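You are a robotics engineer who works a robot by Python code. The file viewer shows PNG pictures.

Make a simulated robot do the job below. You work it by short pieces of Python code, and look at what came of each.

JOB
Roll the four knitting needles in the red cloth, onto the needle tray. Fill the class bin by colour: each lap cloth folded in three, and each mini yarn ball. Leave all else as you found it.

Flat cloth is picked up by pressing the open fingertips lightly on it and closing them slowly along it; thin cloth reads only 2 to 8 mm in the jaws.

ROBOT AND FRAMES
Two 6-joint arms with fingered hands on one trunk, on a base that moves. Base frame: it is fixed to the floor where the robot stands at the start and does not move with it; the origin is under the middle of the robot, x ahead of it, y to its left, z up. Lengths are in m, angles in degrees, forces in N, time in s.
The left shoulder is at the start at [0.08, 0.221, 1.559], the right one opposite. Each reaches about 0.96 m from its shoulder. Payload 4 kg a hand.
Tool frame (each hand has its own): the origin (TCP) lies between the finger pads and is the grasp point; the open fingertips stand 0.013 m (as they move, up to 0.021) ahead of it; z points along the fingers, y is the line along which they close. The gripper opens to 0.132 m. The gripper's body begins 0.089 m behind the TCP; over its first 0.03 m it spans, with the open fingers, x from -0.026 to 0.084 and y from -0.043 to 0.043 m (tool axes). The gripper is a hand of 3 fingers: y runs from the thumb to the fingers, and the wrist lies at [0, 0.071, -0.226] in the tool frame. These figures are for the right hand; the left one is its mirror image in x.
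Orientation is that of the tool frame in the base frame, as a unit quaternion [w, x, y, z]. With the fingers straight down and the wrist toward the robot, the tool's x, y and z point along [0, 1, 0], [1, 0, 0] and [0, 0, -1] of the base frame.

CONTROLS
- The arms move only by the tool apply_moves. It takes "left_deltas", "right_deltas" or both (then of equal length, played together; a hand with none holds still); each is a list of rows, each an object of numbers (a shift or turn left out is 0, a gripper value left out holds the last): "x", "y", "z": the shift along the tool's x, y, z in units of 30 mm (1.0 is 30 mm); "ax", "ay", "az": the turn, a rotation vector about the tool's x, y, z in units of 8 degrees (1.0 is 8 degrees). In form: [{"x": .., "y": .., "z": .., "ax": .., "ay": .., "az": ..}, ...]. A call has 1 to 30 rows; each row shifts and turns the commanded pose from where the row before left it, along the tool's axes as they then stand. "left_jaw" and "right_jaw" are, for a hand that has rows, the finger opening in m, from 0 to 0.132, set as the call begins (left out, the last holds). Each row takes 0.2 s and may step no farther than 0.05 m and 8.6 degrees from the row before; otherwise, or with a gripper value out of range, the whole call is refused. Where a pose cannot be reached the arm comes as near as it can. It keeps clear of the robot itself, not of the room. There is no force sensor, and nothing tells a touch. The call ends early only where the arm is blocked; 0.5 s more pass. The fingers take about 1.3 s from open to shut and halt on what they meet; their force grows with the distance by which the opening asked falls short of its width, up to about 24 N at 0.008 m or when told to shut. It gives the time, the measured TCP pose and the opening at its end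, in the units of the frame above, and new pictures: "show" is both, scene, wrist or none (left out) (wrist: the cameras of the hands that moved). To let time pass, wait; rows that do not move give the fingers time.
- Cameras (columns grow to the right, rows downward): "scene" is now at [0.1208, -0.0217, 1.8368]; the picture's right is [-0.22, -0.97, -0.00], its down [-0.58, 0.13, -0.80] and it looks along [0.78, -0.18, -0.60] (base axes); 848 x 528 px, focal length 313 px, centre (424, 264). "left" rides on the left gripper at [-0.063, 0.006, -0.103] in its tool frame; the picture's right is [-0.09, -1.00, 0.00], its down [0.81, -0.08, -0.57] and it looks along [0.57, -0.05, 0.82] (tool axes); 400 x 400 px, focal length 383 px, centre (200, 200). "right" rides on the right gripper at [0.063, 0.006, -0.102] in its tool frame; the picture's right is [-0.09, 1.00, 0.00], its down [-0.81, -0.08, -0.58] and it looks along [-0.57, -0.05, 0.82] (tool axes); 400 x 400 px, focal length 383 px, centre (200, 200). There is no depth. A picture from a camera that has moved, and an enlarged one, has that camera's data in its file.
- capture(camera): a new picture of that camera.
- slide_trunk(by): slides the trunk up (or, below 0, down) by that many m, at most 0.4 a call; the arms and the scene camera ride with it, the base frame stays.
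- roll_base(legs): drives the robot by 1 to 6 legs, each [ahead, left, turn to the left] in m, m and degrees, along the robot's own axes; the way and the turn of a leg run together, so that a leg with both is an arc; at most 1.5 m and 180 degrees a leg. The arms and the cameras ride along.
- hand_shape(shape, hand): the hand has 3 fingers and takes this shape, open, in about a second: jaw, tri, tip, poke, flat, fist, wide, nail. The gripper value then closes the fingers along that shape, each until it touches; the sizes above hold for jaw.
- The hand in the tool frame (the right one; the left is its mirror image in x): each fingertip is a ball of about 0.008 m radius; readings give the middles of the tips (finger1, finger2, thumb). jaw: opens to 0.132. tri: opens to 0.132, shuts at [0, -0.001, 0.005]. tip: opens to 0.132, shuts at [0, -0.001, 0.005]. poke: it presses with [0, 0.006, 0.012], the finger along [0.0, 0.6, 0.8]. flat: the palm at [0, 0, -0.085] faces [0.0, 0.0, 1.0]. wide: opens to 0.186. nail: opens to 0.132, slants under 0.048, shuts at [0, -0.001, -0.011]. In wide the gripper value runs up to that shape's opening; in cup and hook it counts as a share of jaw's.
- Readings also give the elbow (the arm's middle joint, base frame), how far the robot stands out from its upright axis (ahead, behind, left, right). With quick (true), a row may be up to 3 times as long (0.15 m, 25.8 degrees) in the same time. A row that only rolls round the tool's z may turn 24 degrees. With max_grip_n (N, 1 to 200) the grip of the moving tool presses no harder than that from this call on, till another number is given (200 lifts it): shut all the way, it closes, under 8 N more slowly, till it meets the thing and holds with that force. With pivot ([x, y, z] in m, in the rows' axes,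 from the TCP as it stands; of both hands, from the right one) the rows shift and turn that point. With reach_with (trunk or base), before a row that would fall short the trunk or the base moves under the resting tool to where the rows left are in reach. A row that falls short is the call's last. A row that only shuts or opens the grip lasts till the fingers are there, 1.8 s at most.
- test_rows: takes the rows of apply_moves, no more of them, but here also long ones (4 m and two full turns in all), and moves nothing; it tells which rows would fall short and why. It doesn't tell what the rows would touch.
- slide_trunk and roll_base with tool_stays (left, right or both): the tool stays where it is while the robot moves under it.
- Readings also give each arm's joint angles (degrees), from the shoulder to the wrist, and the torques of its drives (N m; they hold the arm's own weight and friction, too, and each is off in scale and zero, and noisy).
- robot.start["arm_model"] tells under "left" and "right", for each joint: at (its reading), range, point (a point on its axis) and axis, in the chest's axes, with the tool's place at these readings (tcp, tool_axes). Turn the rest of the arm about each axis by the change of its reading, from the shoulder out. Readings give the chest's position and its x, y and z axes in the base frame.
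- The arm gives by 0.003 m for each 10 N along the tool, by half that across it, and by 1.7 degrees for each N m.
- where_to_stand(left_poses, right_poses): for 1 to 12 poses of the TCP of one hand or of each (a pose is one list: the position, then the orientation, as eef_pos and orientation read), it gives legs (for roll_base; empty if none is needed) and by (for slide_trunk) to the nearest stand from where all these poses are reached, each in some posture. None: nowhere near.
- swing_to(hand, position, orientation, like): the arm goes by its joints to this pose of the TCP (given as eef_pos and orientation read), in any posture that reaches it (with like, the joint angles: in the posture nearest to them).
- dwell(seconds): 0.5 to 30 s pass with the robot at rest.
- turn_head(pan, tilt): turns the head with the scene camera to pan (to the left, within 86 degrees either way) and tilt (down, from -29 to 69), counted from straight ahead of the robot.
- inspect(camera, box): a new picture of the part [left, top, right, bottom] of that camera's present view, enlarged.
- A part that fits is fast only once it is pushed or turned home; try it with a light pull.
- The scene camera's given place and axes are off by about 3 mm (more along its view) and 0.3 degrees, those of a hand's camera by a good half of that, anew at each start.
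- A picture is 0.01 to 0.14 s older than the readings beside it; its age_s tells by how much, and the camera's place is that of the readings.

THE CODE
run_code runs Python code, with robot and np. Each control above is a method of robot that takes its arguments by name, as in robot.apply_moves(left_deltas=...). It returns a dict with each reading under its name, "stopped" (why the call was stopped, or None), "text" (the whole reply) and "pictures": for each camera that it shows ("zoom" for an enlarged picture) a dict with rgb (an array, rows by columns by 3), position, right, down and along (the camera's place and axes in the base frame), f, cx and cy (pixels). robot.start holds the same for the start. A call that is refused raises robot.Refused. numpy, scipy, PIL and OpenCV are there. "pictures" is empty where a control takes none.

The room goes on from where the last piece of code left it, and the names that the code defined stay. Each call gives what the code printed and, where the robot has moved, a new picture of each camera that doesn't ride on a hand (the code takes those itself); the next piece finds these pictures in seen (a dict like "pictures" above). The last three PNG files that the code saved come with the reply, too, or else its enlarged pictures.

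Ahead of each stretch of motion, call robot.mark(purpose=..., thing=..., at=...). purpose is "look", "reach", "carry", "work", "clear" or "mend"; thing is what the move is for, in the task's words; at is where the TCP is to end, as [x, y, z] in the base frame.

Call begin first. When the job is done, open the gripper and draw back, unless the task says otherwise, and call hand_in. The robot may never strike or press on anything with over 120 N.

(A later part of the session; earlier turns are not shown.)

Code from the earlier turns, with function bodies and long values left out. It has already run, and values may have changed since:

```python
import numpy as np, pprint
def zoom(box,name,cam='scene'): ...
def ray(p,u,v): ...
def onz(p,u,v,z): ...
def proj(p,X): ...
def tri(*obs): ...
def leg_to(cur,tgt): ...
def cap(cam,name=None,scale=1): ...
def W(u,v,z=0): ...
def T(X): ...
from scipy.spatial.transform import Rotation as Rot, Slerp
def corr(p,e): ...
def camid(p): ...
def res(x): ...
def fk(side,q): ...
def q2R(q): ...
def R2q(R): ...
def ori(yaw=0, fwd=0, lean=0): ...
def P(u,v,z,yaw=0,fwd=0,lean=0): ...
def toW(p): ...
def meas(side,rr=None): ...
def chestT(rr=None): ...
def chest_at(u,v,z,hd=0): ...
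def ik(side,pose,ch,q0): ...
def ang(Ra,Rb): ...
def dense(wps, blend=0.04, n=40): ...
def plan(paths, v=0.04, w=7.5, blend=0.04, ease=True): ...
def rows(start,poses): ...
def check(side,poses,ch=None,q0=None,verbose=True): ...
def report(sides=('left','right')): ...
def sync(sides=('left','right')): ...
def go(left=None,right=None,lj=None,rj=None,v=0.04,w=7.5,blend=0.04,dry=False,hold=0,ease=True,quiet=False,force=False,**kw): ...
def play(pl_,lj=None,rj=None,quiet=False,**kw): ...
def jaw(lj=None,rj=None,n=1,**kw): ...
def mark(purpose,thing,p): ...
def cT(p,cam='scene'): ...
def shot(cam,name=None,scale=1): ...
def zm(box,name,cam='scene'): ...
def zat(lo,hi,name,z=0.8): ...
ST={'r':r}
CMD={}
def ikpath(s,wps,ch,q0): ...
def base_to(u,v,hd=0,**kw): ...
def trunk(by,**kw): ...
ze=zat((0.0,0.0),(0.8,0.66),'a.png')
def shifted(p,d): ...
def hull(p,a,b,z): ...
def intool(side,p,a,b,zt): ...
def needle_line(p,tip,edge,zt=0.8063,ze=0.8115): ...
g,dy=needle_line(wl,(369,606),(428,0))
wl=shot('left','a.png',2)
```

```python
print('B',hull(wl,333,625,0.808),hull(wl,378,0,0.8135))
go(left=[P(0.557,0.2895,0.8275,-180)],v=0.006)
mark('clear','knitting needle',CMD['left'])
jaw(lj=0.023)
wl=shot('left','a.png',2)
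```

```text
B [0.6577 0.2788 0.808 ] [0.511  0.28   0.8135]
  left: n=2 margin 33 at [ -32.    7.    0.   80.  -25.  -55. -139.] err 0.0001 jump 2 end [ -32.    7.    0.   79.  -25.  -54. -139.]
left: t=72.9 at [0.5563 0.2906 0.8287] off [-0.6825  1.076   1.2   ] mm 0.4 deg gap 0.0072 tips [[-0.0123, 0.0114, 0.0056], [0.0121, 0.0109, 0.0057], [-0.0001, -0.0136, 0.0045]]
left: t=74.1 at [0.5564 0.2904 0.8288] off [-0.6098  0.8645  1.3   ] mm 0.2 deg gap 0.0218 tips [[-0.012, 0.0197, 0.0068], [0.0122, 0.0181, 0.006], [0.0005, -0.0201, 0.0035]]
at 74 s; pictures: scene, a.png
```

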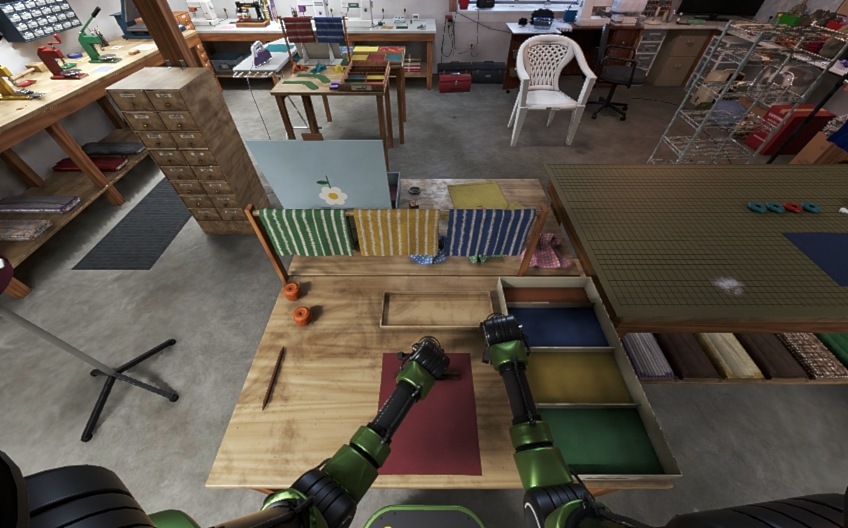

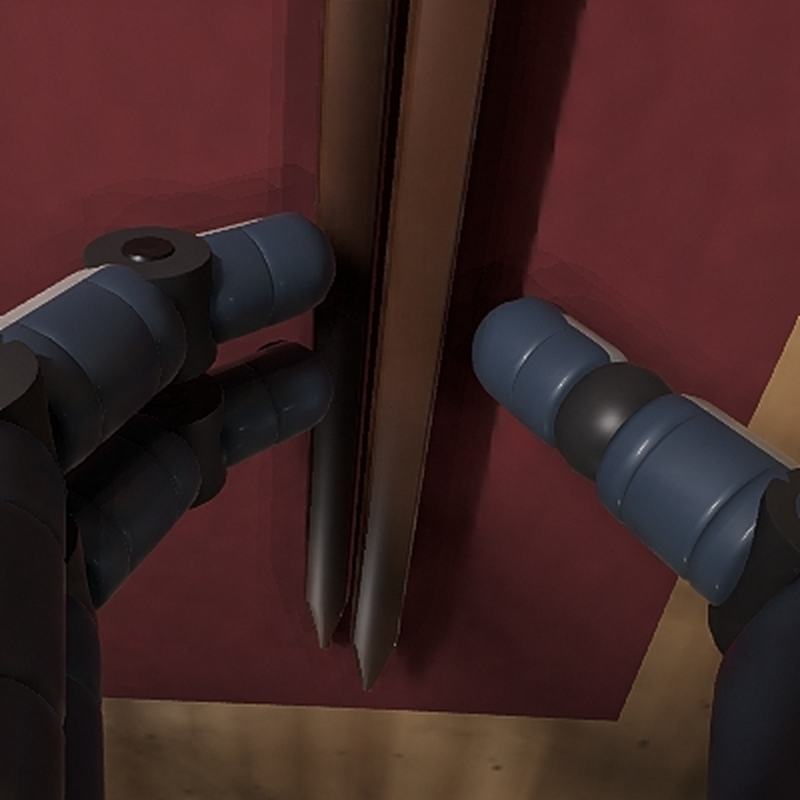

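```python
print('B',hull(wl,324,646,0.808),hull(wl,359,0,0.8135),'C',hull(wl,367,689,0.8185),hull(wl,453,0,0.824))
print('n1',onz(ze if isinstance(ze,dict) else None,225,164,0.8063),onz(ze,175,325,0.8063))
sync(['left'])
mark('reach','knitting needle',P(0.089,0.284,0.814))
go(left=[P(0.55,0.29,0.868,-178),P(0.12,0.284,0.865,-96),P(0.089,0.284,0.838,-90)],blend=0.03,v=0.045)
wl=shot('left','a.png',2)
zh=zat((0.42,0.22),(0.7,0.38),'b.png')
```

```text
B [0.6568 0.28   0.808 ] [0.5099 0.2803 0.8135] C [0.6584 0.2914 0.8185] [0.5075 0.2923 0.824 ]
n1 [0.0885 0.3823 0.8063] [0.0933 0.1829 0.8063]
  left: n=14 margin 32 at [ -32.    7.    0.   84.  -24.  -58. -140.] err 0.0000 jump 6 end [  22.   12.    0.   74.  -39.  -74. -105.]
left: t=78.0 at [0.0893 0.2816 0.8332] off [ 0.3227 -2.4402 -4.8   ] mm 0.4 deg gap 0.0218 tips [[-0.012, 0.0197, 0.0068], [0.0122, 0.0181, 0.006], [0.0005, -0.0201, 0.0035]]
at 78 s; pictures: scene, a.png, b.png
```

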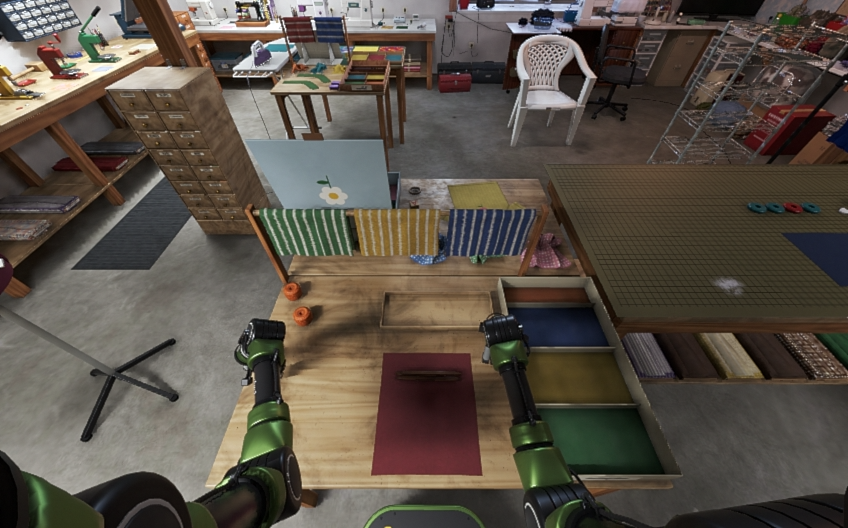

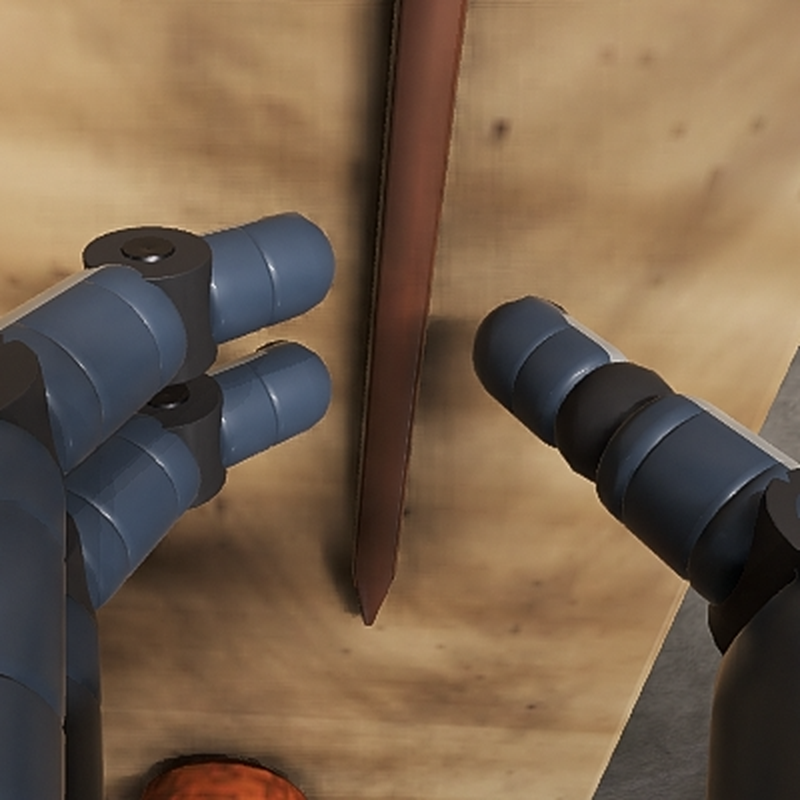

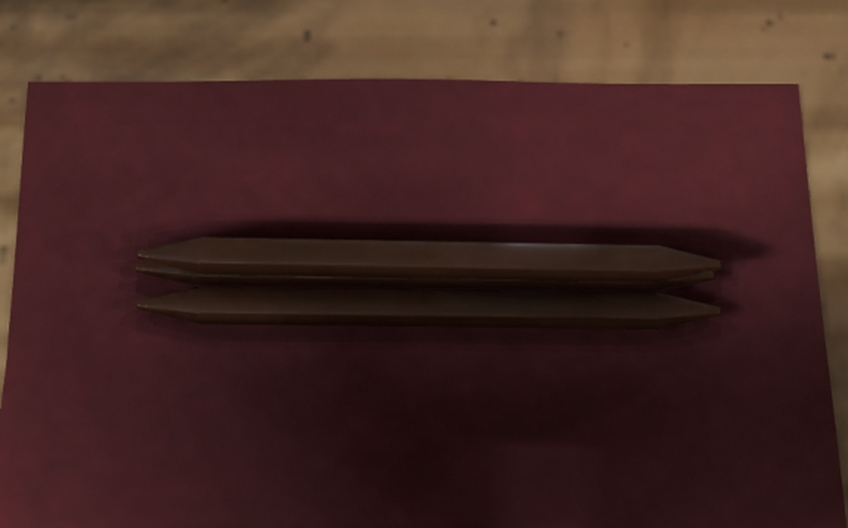

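```python
def soft(sides=('left','right'),k=0.35):
    for s in sides:
        m=meas(s); e=Rot.from_matrix(m[1]@CMD[s][1].T).as_rotvec()
        CMD[s]=(m[0],Rot.from_rotvec(k*e).as_matrix()@CMD[s][1])
g,dy=needle_line(wl,(368,625),(433,0)); print(g,dy)
soft(['left'],0.6)
go(left=[P(g[0],g[1],0.8135,-180+dy)],v=0.01)
jaw(lj=0.0,max_grip_n=7)
mark('carry','knitting needle',P(0.557,0.278,0.839))
go(left=[P(g[0],g[1],0.845,-180+dy)],v=0.012)
wl=shot('left','a.png',2)
```

```text
[0.089  0.2824] 90.43555179682733
  left: n=2 margin 43 at [  22.   13.    0.   72.  -39.  -72. -103.] err 0.0000 jump 3 end [  22.   13.    0.   69.  -40.  -70. -102.]
left: t=79.0 at [0.0895 0.2827 0.8139] off [0.4826 0.3131 0.4   ] mm 0.3 deg gap 0.0215 tips [[-0.012, 0.0197, 0.0068], [0.0122, 0.0181, 0.006], [0.0005, -0.0201, 0.0035]]
left: t=80.3 at [0.0898 0.2827 0.8139] off [0.78   0.2734 0.4   ] mm 0.4 deg gap 0.0057 tips [[-0.0112, 0.011, 0.0056], [0.0119, 0.0113, 0.0061], [0.0001, -0.0124, 0.0037]]
  left: n=4 margin 40 at [  22.   12.    0.   76.  -38.  -75. -105.] err 0.0000 jump 2 end [  22.   12.    0.   76.  -38.  -75. -105.]
left: t=81.6 at [0.0893 0.2831 0.8456] off [0.3241 0.6369 0.6   ] mm 0.4 deg gap 0.006 tips [[-0.012, 0.0095, 0.0045], [0.012, 0.0099, 0.0064], [0.0001, -0.0124, 0.0037]]
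at 82 s; pictures: scene, a.png
```

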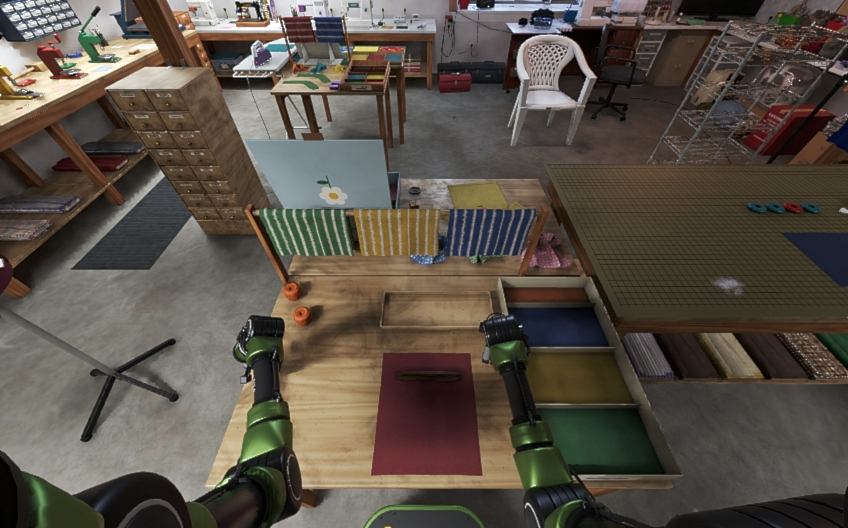

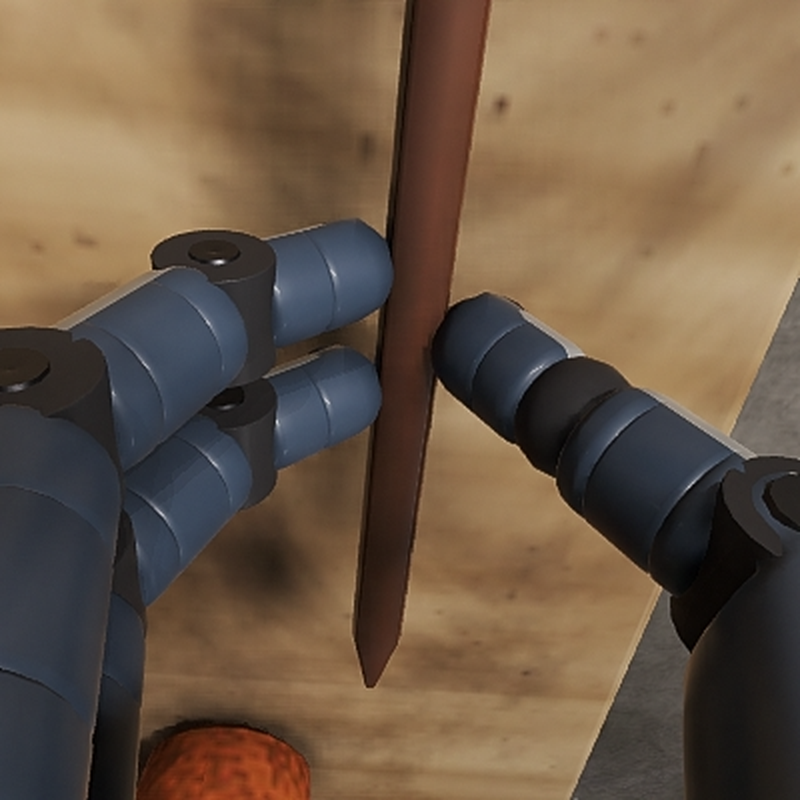

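```python
print(intool('left',wl,370,687,0.008),intool('left',wl,449,0,0.003))
soft(['left'])
go(left=[P(0.12,0.283,0.862,-97),P(0.53,0.279,0.868,-175),P(0.557,0.279,0.848,-180)],v=0.04,w=6.5,blend=0.03)
wl=shot('left','a.png',2)
```

```text
[ 0.0964 -0.0007  0.008 ] [-0.0507 -0.0004  0.003 ]
  left: n=16 margin 32 at [ -33.    6.    0.   85.  -25.  -58. -140.] err 0.0000 jump 5 end [ -33.    6.    0.   85.  -25.  -58. -140.]
left: t=85.4 at [0.5566 0.2796 0.848 ] off [-0.4258  0.646   0.    ] mm 0.2 deg gap 0.006 tips [[-0.012, 0.0095, 0.0045], [0.0115, 0.0105, 0.0051], [0.0001, -0.0124, 0.0037]]
at 85 s; pictures: scene, a.png
```

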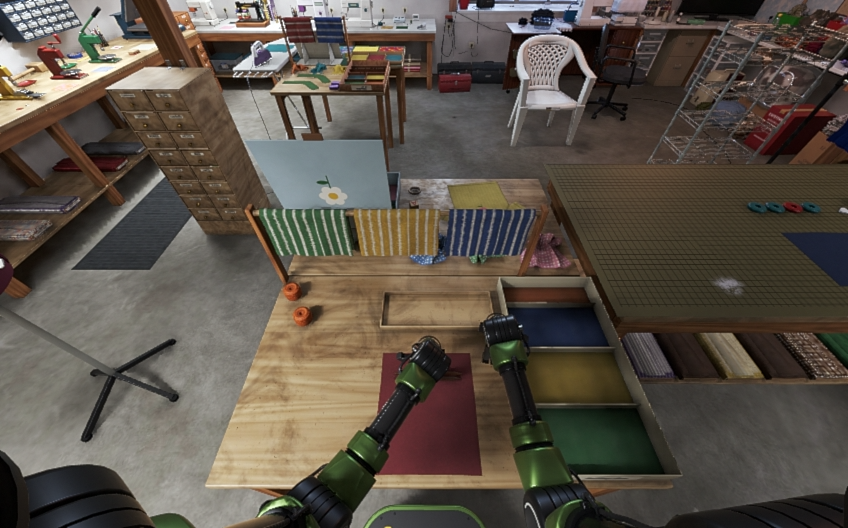

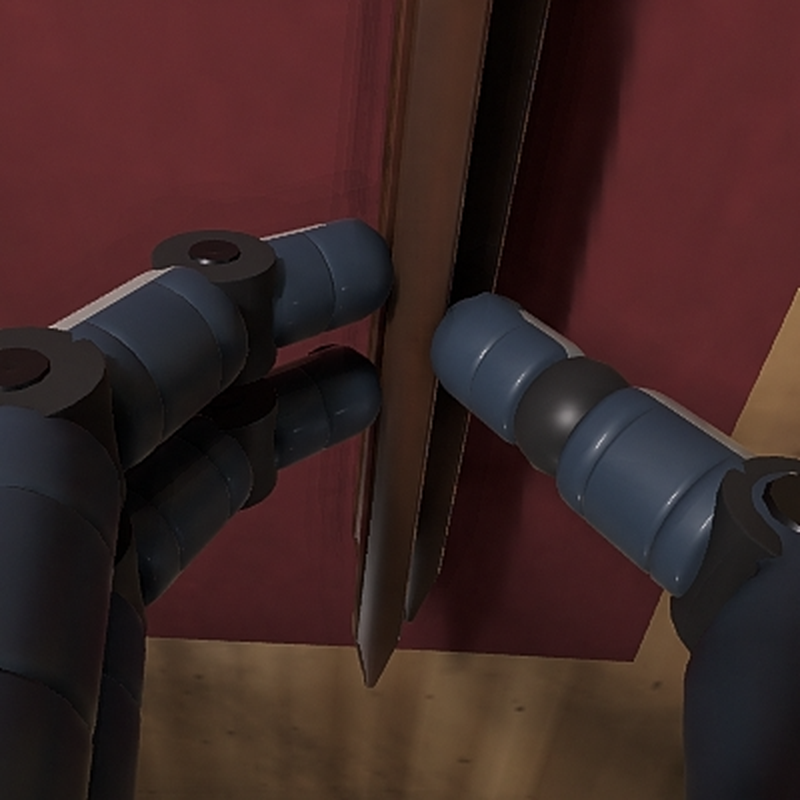

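```python
print('C',hull(wl,411,622,0.8185),hull(wl,550,0,0.824),'D',hull(wl,370,687,0.840),hull(wl,449,0,0.845))
go(left=[P(0.559,0.2783,0.8365,-180.2)],v=0.006)
mark('clear','knitting needle',CMD['left'])
jaw(lj=0.022)
wl=shot('left','a.png',2)
```

```text
C [0.659  0.2919 0.8185] [0.5093 0.2973 0.824 ] D [0.6571 0.2815 0.84  ] [0.5081 0.281  0.845 ]
  left: n=2 margin 33 at [ -33.    6.    0.   83.  -25.  -57. -139.] err 0.0001 jump 2 end [ -33.    6.    0.   82.  -25.  -56. -139.]
left: t=87.2 at [0.5599 0.2788 0.8378] off [0.8914 0.4999 1.3   ] mm 0.3 deg gap 0.0001 tips [[-0.0124, 0.0037, 0.0048], [0.0118, 0.0024, 0.0049], [0.0005, -0.0058, 0.0034]]
left: t=88.2 at [0.5594 0.2788 0.8373] off [0.3826 0.4669 0.8   ] mm 0.3 deg gap 0.0235 tips [[-0.0123, 0.0192, 0.0047], [0.0119, 0.0186, 0.0045], [0.0001, -0.0197, 0.0043]]
at 88 s; pictures: scene, a.png
```

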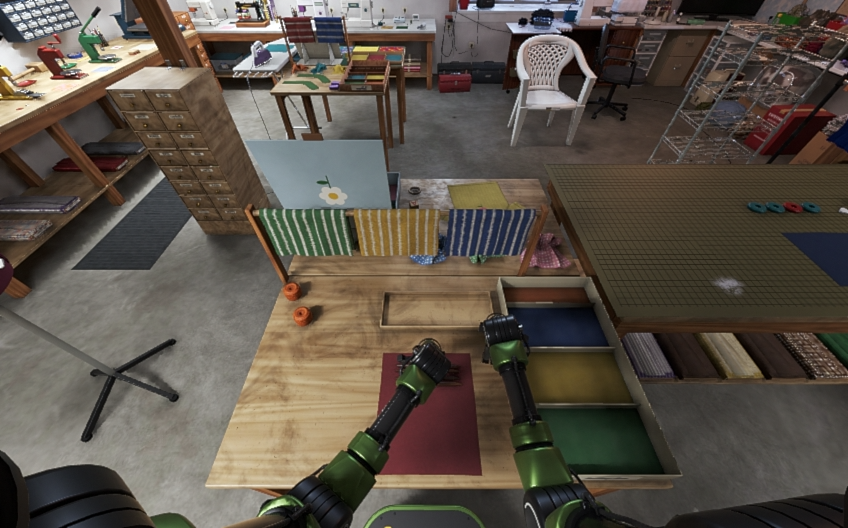

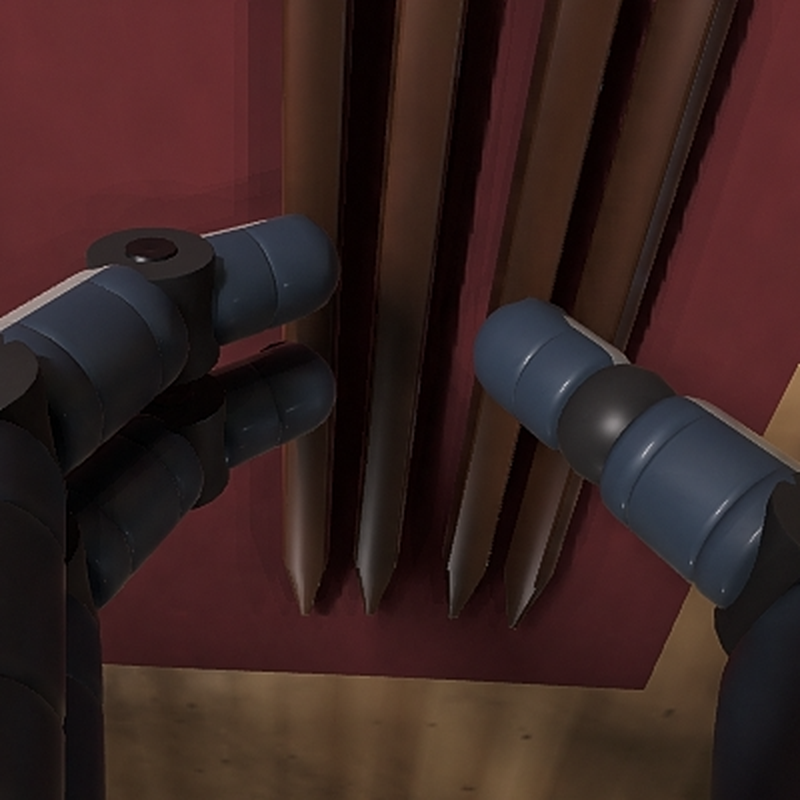

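```python
for tip,ed in (((306,612),(315,0)),((370,612),(432,0)),((452,617),(586,0)),((512,628),(692,0))): print(hull(wl,*tip,0.808),hull(wl,*ed,0.8135))
print(hull(wl,644,688,0.803))
soft(['left'])
mark('work','the four knitting needles',P(0.559,0.276,0.8175))
go(left=[P(0.559,0.276,0.84,-180)],lj=0.11,hold=4)
go(left=[P(0.559,0.276,0.818,-180)],v=0.01)
wl=shot('left','a.png',2)
```

```text
[0.658  0.2639 0.808 ] [0.5145 0.2623 0.8135]
[0.6565 0.2804 0.808 ] [0.5129 0.2795 0.8135]
[0.6565 0.302  0.808 ] [0.5108 0.302  0.8135]
[0.6594 0.3184 0.808 ] [0.5093 0.3175 0.8135]
[0.6892 0.3639 0.803 ]
  left: n=5 margin 33 at [ -34.    6.    0.   83.  -25.  -57. -139.] err 0.0000 jump 0 end [ -34.    6.    0.   83.  -25.  -57. -139.]
left: t=89.3 at [0.5597 0.2753 0.8394] off [ 0.7259 -0.709  -0.6   ] mm 0.1 deg gap 0.1094 tips [[-0.0115, 0.0623, 0.0053], [0.0118, 0.0631, 0.0046], [0.0005, -0.0635, 0.0039]]
  left: n=4 margin 34 at [ -34.    6.    0.   83.  -25.  -56. -138.] err 0.0001 jump 2 end [ -34.    6.    0.   79.  -26.  -53. -137.]
left: t=90.5 at [0.5601 0.2749 0.818 ] off [ 1.0827 -1.0593  0.    ] mm 0.1 deg gap 0.1095 tips [[-0.0115, 0.0623, 0.0053], [0.0118, 0.0631, 0.0046], [0.0005, -0.0635, 0.0039]]
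at 91 s; pictures: scene, a.png
```

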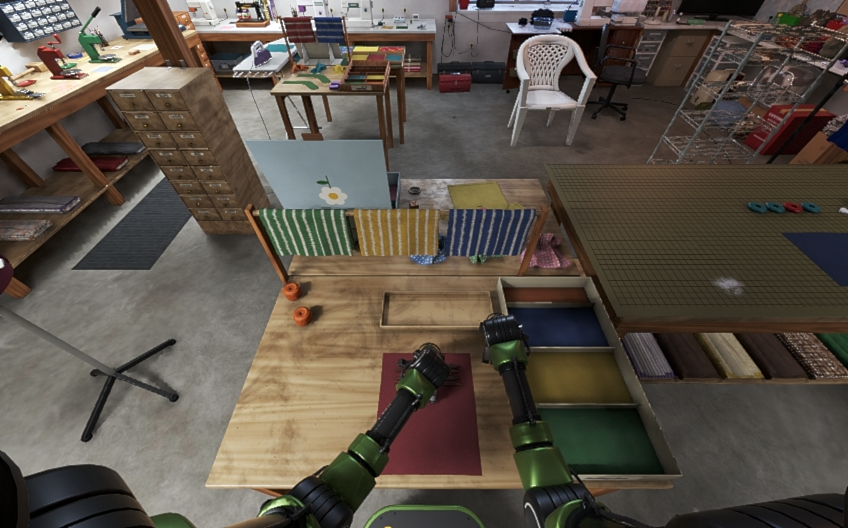

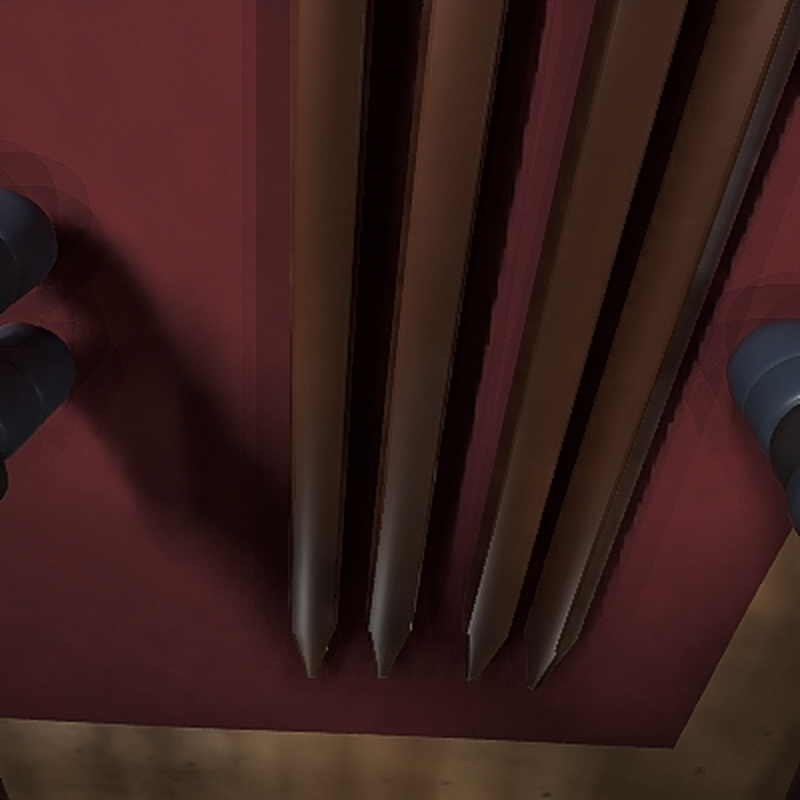

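```python
jaw(lj=0.075,max_grip_n=3)
wl=shot('left','a.png',2)
```

```text
left: t=92.0 at [0.56   0.2748 0.8179] off [ 0.9571 -1.2443 -0.1   ] mm 0.1 deg gap 0.0745 tips [[-0.0125, 0.0456, 0.0062], [0.0124, 0.0447, 0.0052], [-0.0007, -0.0462, 0.004]]
at 92 s; pictures: scene, a.png
```

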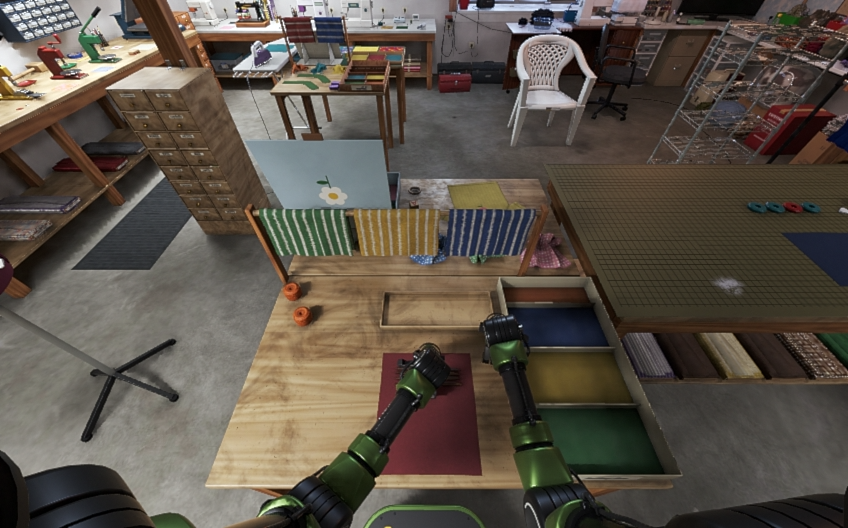

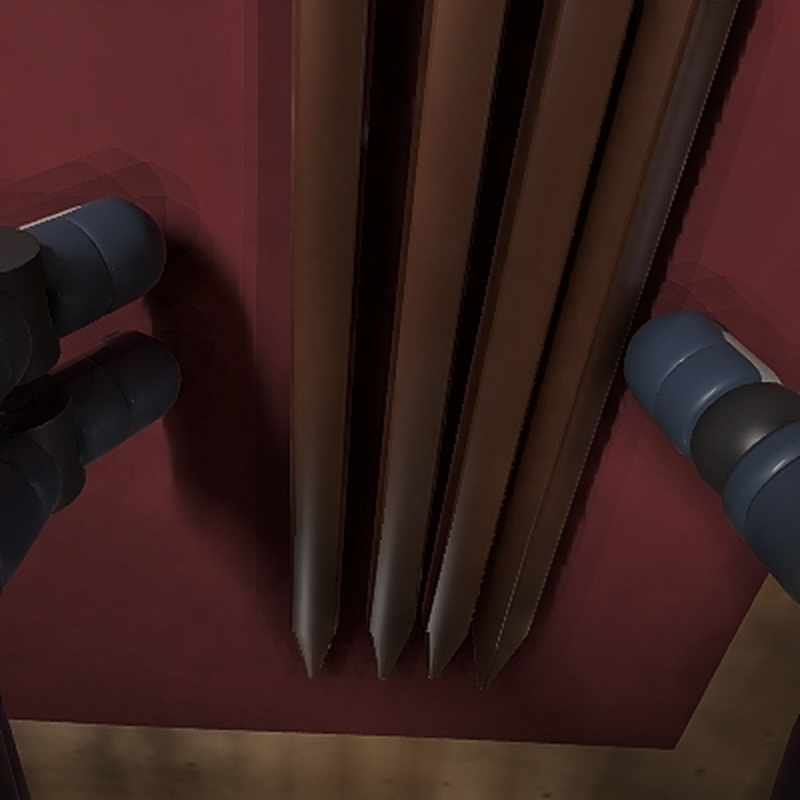

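```python
jaw(lj=0.044,max_grip_n=3)
wl=shot('left','a.png',2)
```

```text
left: t=94.1 at [0.56   0.2748 0.8181] off [ 0.9571 -1.2443  0.1   ] mm 0.1 deg gap 0.043 tips [[-0.0125, 0.0299, 0.0057], [0.0119, 0.0299, 0.0057], [0.0, -0.0309, 0.0037]]
at 94 s; pictures: scene, a.png
```

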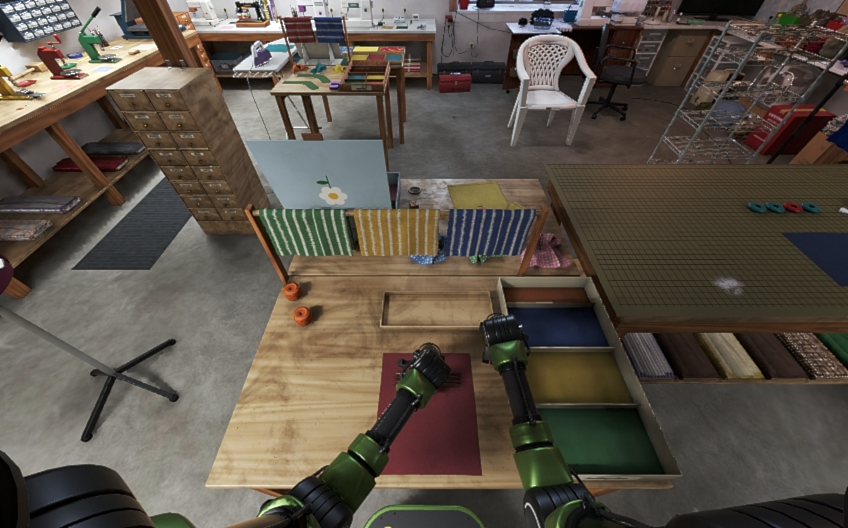

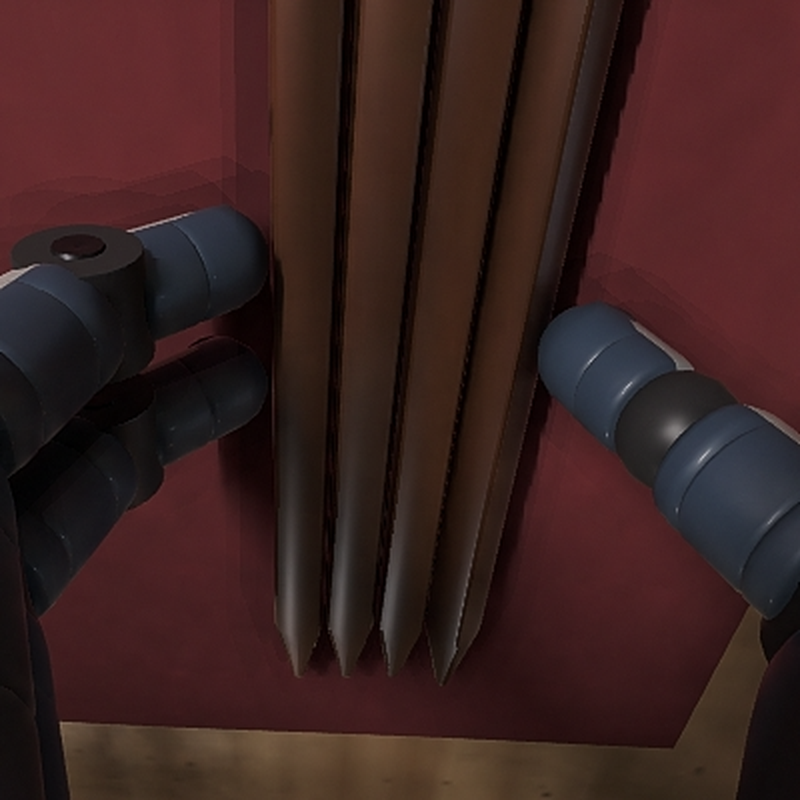

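```python
mark('clear','the four knitting needles',P(0.555,0.28,0.845))
go(left=[P(0.559,0.276,0.822,-180),P(0.555,0.28,0.845,-180)],lj=0.058,v=[0.003,0.015],max_grip_n=200)
mark('reach','far edge of the red cloth',P(0.63,0.341,0.815))
ST['r']=robot.hand_shape(shape='jaw',hand='right')
soft()
go(left=[P(0.50,0.325,0.85,-180,1),P(0.48,0.341,0.835,-180,2)],right=[P(0.66,0.34,0.862,177,1),P(0.63,0.341,0.835,180,2)],lj=0.023,rj=0.023,v=0.022,hold=1)
wl=shot('left','a.png',2); wr=shot('right','b.png',2)
```

```text
left: n=5 margin 32 at [ -33.    6.    0.   84.  -25.  -57. -140.] err 0.0001 jump 2 end [ -33.    6.    0.   84.  -25.  -57. -140.]
left: t=95.6 at [0.5545 0.2784 0.845 ] off [-0.5075 -1.5895  0.    ] mm 0.2 deg gap 0.0577 tips [[-0.0119, 0.0366, 0.005], [0.0119, 0.0376, 0.0048], [-0.0002, -0.0382, 0.0052]]
  left: n=8 margin 17 at [ -20.   11.    0.   77.  -15.  -52. -155.] err 0.0001 jump 3 end [ -20.   11.    0.   77.  -15.  -52. -155.]
  right: n=8 margin 14 at [ -14.    7.    0.   86.  -14.  -56. -158.] err 0.0002 jump 4 end [ -19.   10.    0.   77.  -14.  -52. -156.]
left: t=98.8 at [0.4799 0.3413 0.8351] off [-0.1411  0.334   0.1   ] mm 0.2 deg gap 0.0217 tips [[-0.0123, 0.0193, 0.0049], [0.0126, 0.0187, 0.0053], [-0.0001, -0.0202, 0.0036]]
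right: t=98.8 at [0.6299 0.3417 0.8354] off [-0.0758  0.6901  0.4   ] mm 0.2 deg gap 0.0274 tips [[0.0121, 0.0211, 0.0047], [-0.0124, 0.0224, 0.0039], [-0.0001, -0.02, 0.0032]]
at 99 s; pictures: scene, a.png, b.png
```

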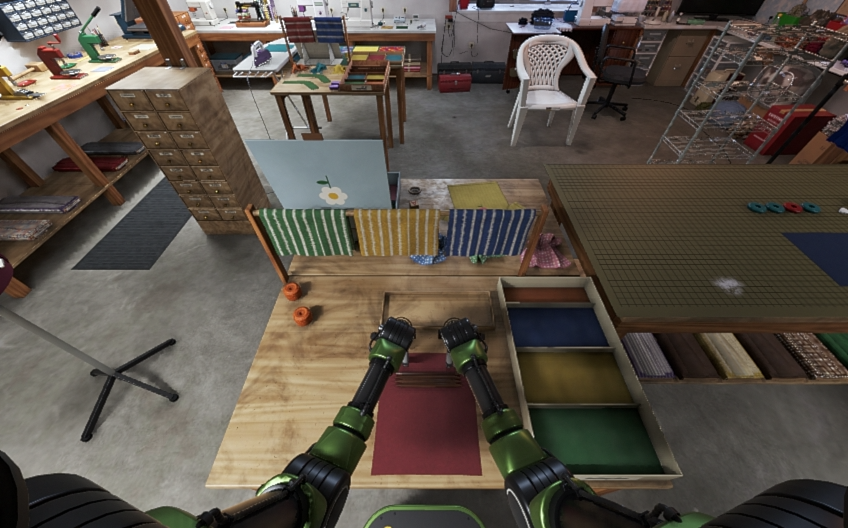

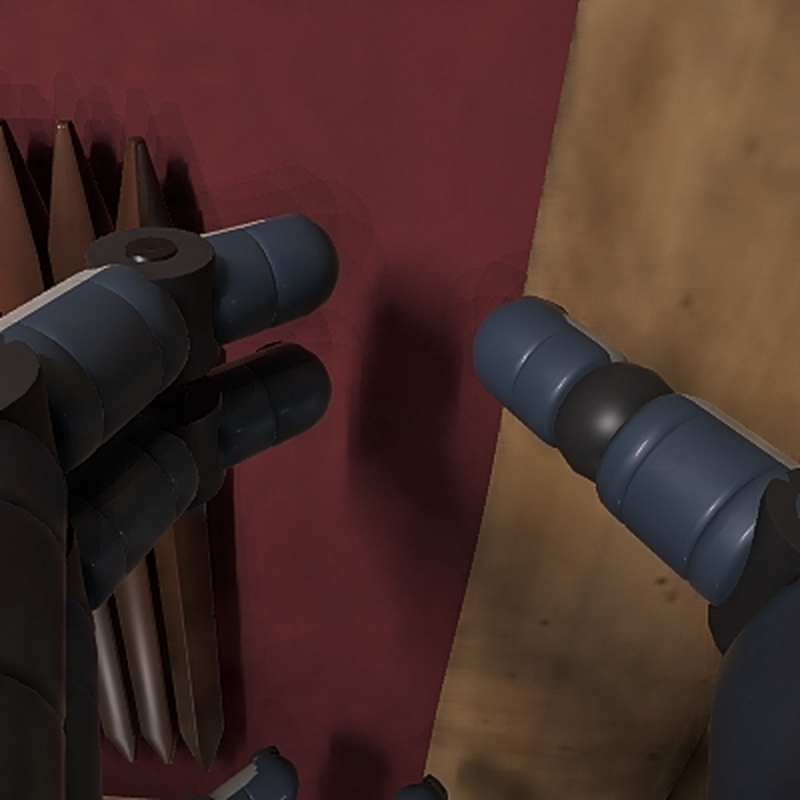

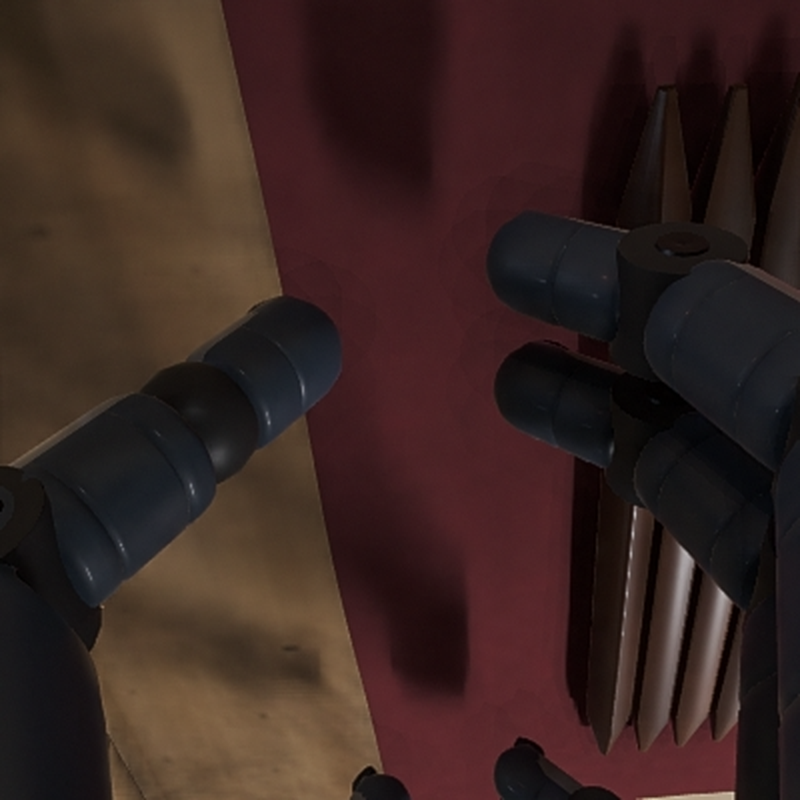

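```python
print(hull(wl,580,0,0.803),hull(wl,528,280,0.803),hull(wl,427,770,0.803),hull(wr,220,0,0.803),hull(wr,280,285,0.803),hull(wr,381,765,0.803))
print('needle',hull(wl,136,139,0.81),hull(wl,208,770,0.81))
t0=(ST['r']['left_joint torques'],ST['r']['right_joint torques'])
go(left=[P(0.48,0.340,0.8135,-180,2)],right=[P(0.63,0.340,0.8135,180,2)],v=0.009)
print(t0,ST['r']['left_joint torques'],ST['r']['right_joint torques'])
jaw(0.0,0.0,max_grip_n=7)
wl=shot('left','a.png',2); wr=shot('right','b.png',2)
```

```text
[0.4327 0.3638 0.803 ] [0.4812 0.3648 0.803 ] [0.6576 0.365  0.803 ] [0.6772 0.3637 0.803 ] [0.6276 0.3635 0.803 ] [0.455 0.363 0.803]
needle [0.4594 0.2939 0.81  ] [0.6555 0.2956 0.81  ]
  left: n=4 margin 18 at [ -20.   11.    0.   76.  -16.  -51. -154.] err 0.0001 jump 2 end [ -20.   11.    0.   72.  -16.  -48. -153.]
  right: n=4 margin 16 at [ -18.   10.    0.   77.  -14.  -51. -156.] err 0.0001 jump 2 end [ -19.   10.    0.   73.  -15.  -48. -155.]
left: t=100.0 at [0.4801 0.3426 0.816 ] off [0.13   2.6094 2.5   ] mm 0.3 deg gap 0.0222 tips [[-0.0123, 0.0193, 0.0049], [0.0126, 0.0187, 0.0053], [-0.0001, -0.0202, 0.0036]]
right: t=100.0 at [0.6295 0.339  0.8158] off [-0.532 -0.973  2.3  ] mm 0.3 deg gap 0.0224 tips [[0.0125, 0.0198, 0.0051], [-0.0119, 0.0187, 0.0059], [0.0001, -0.0204, 0.0039]]
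([2.58, 12.43, -0.36, 5.15, -0.31, 0.74, 0.16], [-0.21, 17.36, -0.67, 9.32, -0.24, 0.5, -0.09]) [2.34, 10.12, -0.52, 4.38, -0.13, 0.34, 0.17] [-0.93, 14.85, -0.44, 7.35, -0.16, 0.22, 0.05]
left: t=101.4 at [0.4815 0.3428 0.8165] off [1.4714 2.8339 3.    ] mm 0.3 deg gap 0.0 tips [[-0.012, 0.0023, 0.0063], [0.0124, 0.0041, 0.0067], [-0.0005, -0.0045, 0.0045]]
right: t=101.4 at [0.6294 0.3389 0.816 ] off [-0.6443 -1.0589  2.5   ] mm 0.4 deg gap 0.0001 tips [[0.0121, 0.005, 0.006], [-0.0125, 0.0026, 0.0065], [-0.0002, -0.0045, 0.0049]]
at 102 s; pictures: scene, a.png, b.png
```

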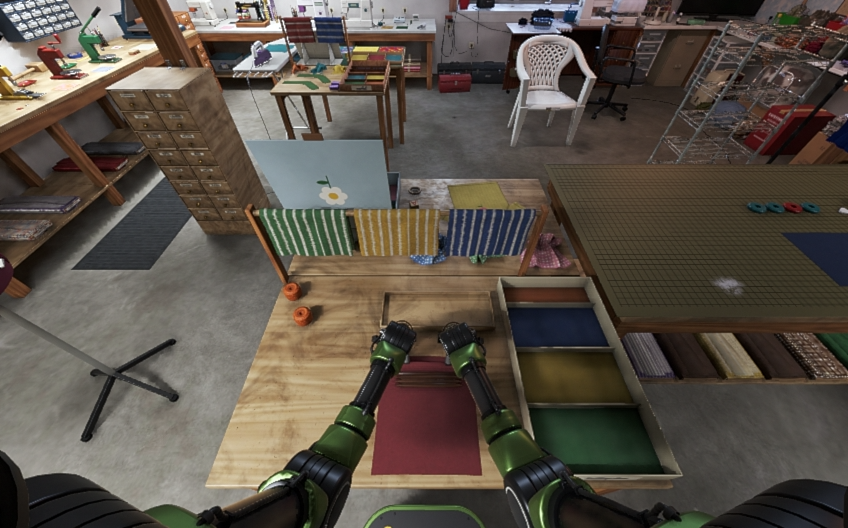

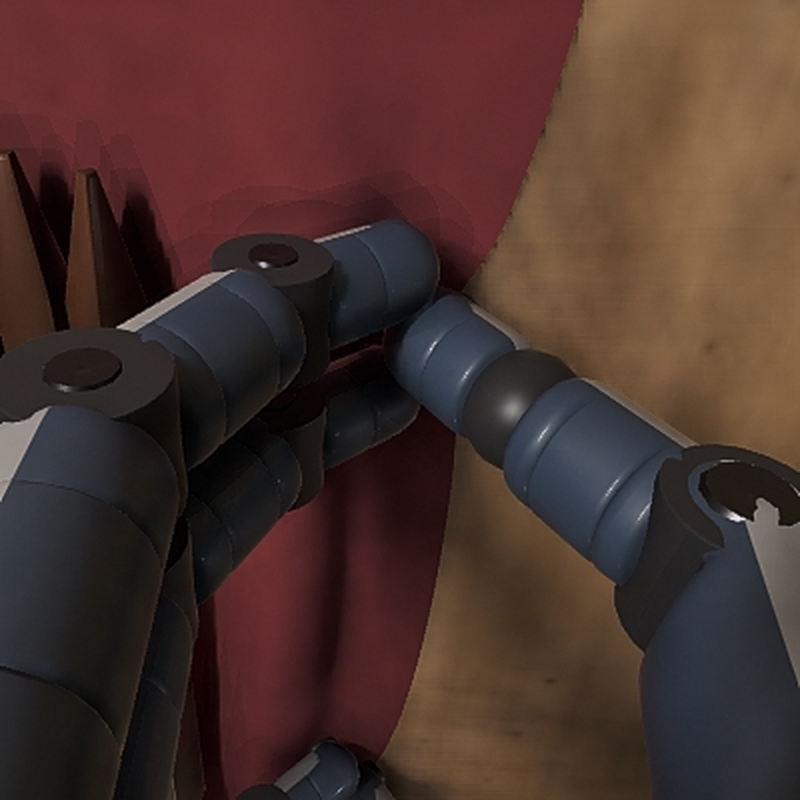

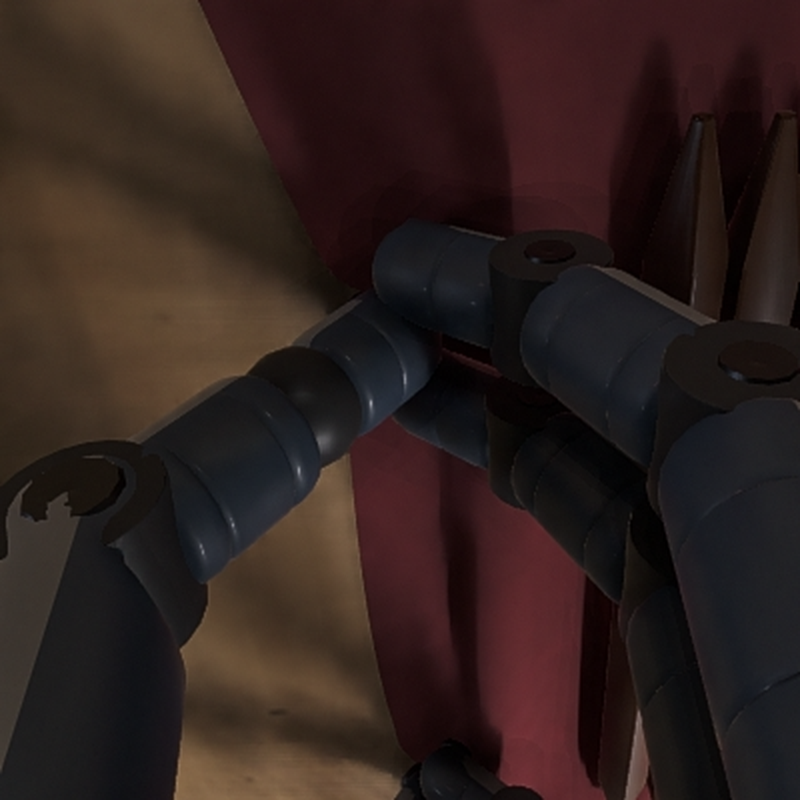

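```python
mark('work','red cloth',P(0.63,0.333,0.835))
go(left=[P(0.48,0.334,0.835,-180,2)],right=[P(0.63,0.334,0.835,180,2)],v=0.009)
wl=shot('left','a.png',2); wr=shot('right','b.png',2)
zh=zat((0.40,0.22),(0.71,0.40),'c.png')
```

```text
left: n=4 margin 18 at [ -20.   10.    0.   78.  -16.  -52. -154.] err 0.0001 jump 2 end [ -20.   10.    0.   78.  -16.  -52. -154.]
  right: n=4 margin 16 at [ -19.    9.    0.   79.  -15.  -52. -156.] err 0.0001 jump 2 end [ -19.    9.    0.   79.  -15.  -52. -156.]
left: t=103.2 at [0.4811 0.3355 0.8337] off [ 1.1007  1.5187 -1.3   ] mm 0.1 deg gap 0.0 tips [[-0.0114, 0.0037, 0.0047], [0.0124, 0.0042, 0.005], [0.0003, -0.0047, 0.0045]]
right: t=103.2 at [0.6293 0.3328 0.8357] off [-0.6581 -1.2111  0.7   ] mm 0.2 deg gap 0.0001 tips [[0.0117, 0.0025, 0.005], [-0.0122, 0.0016, 0.0057], [-0.0001, -0.0044, 0.0033]]
at 104 s; pictures: scene, a.png, b.png, c.png
```

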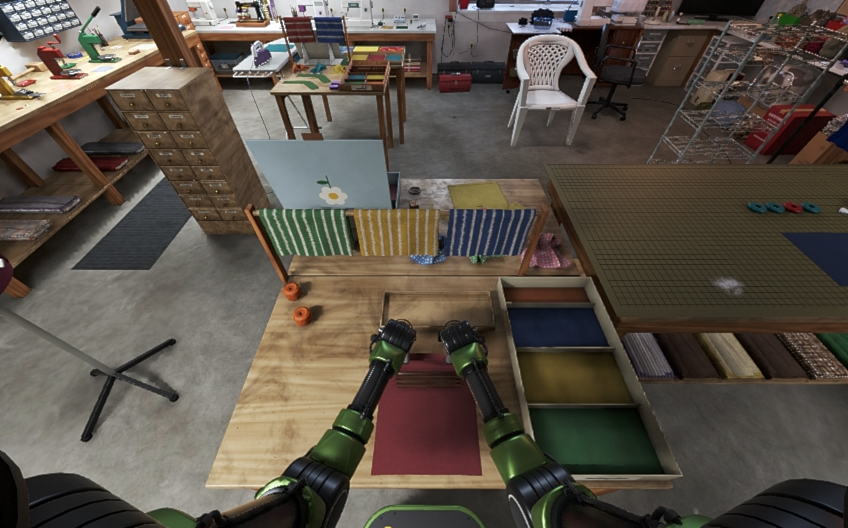

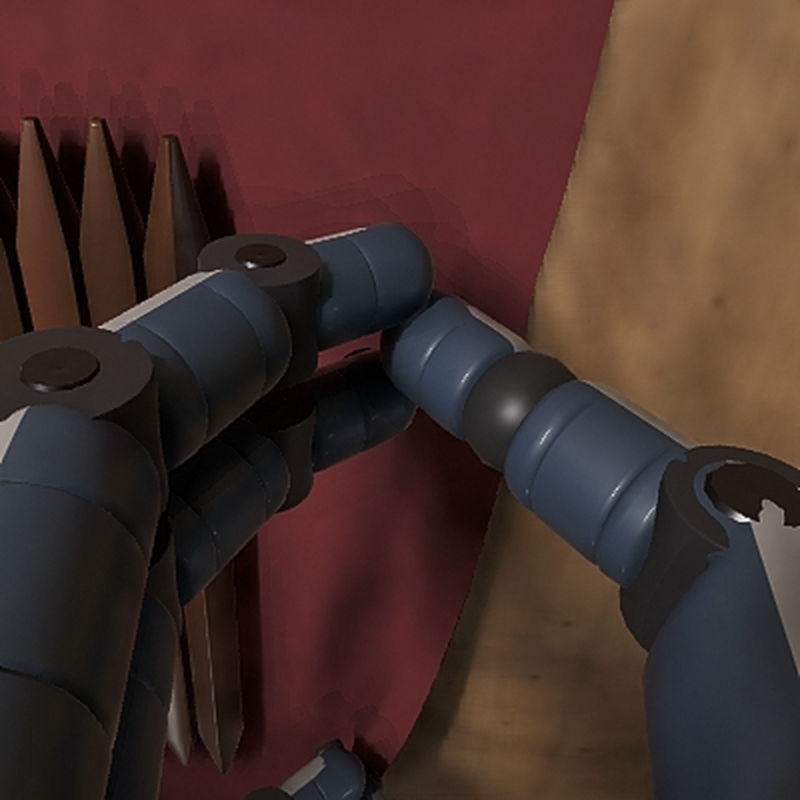

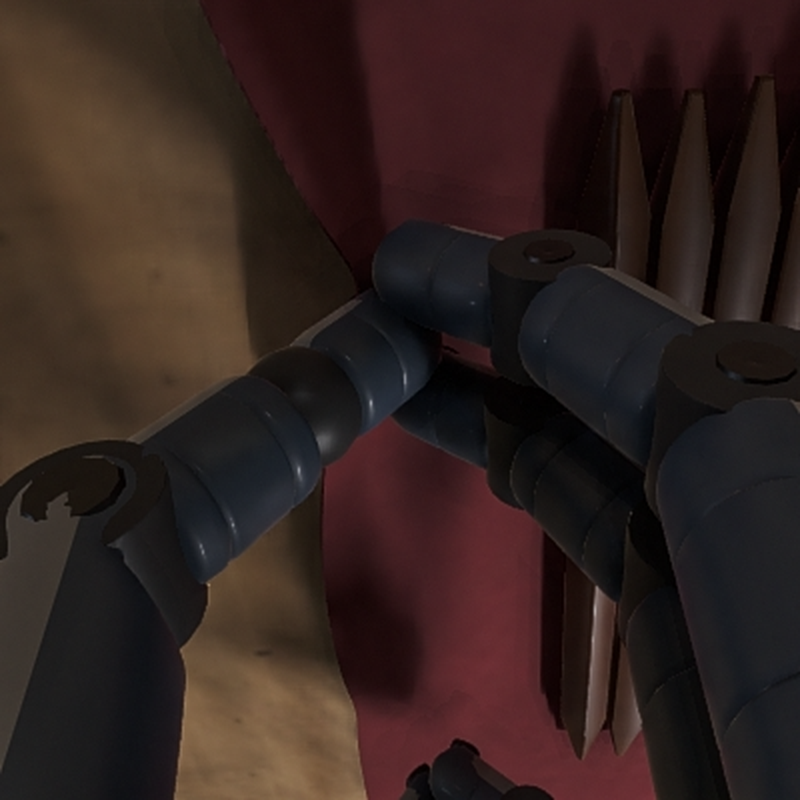

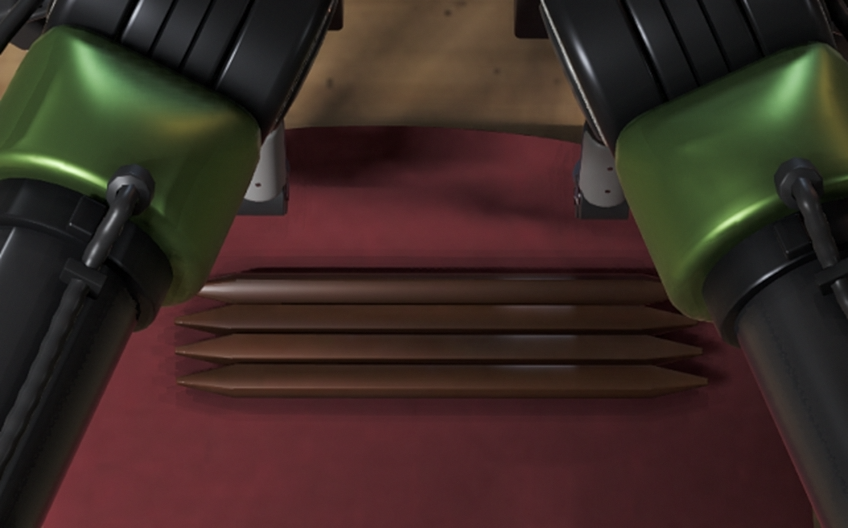

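```python
print(hull(wl,612,0,0.803),hull(wl,570,180,0.803),hull(wl,530,320,0.803),hull(wl,495,510,0.803))
soft(['left'])
mark('mend','far edge of the red cloth',P(0.48,0.335,0.8135))
go(left=[P(0.478,0.334,0.83,-180,1.5),P(0.478,0.334,0.8135,-180,1.5)],lj=0.025,v=0.005)
wl=shot('left','a.png',2)
```

```text
[0.4324 0.3621 0.803 ] [0.461  0.3619 0.803 ] [0.4896 0.3602 0.803 ] [0.5409 0.3616 0.803 ]
  left: n=6 margin 18 at [ -20.   10.    0.   77.  -16.  -52. -154.] err 0.0001 jump 1 end [ -20.   10.    0.   74.  -17.  -48. -153.]
left: t=105.7 at [0.478 0.334 0.816] off [-0.0251  0.0189  2.5   ] mm 0.1 deg gap 0.0237 tips [[-0.0121, 0.0203, 0.0062], [0.012, 0.0202, 0.0053], [-0.0005, -0.0201, 0.0039]]
at 106 s; pictures: scene, a.png
```

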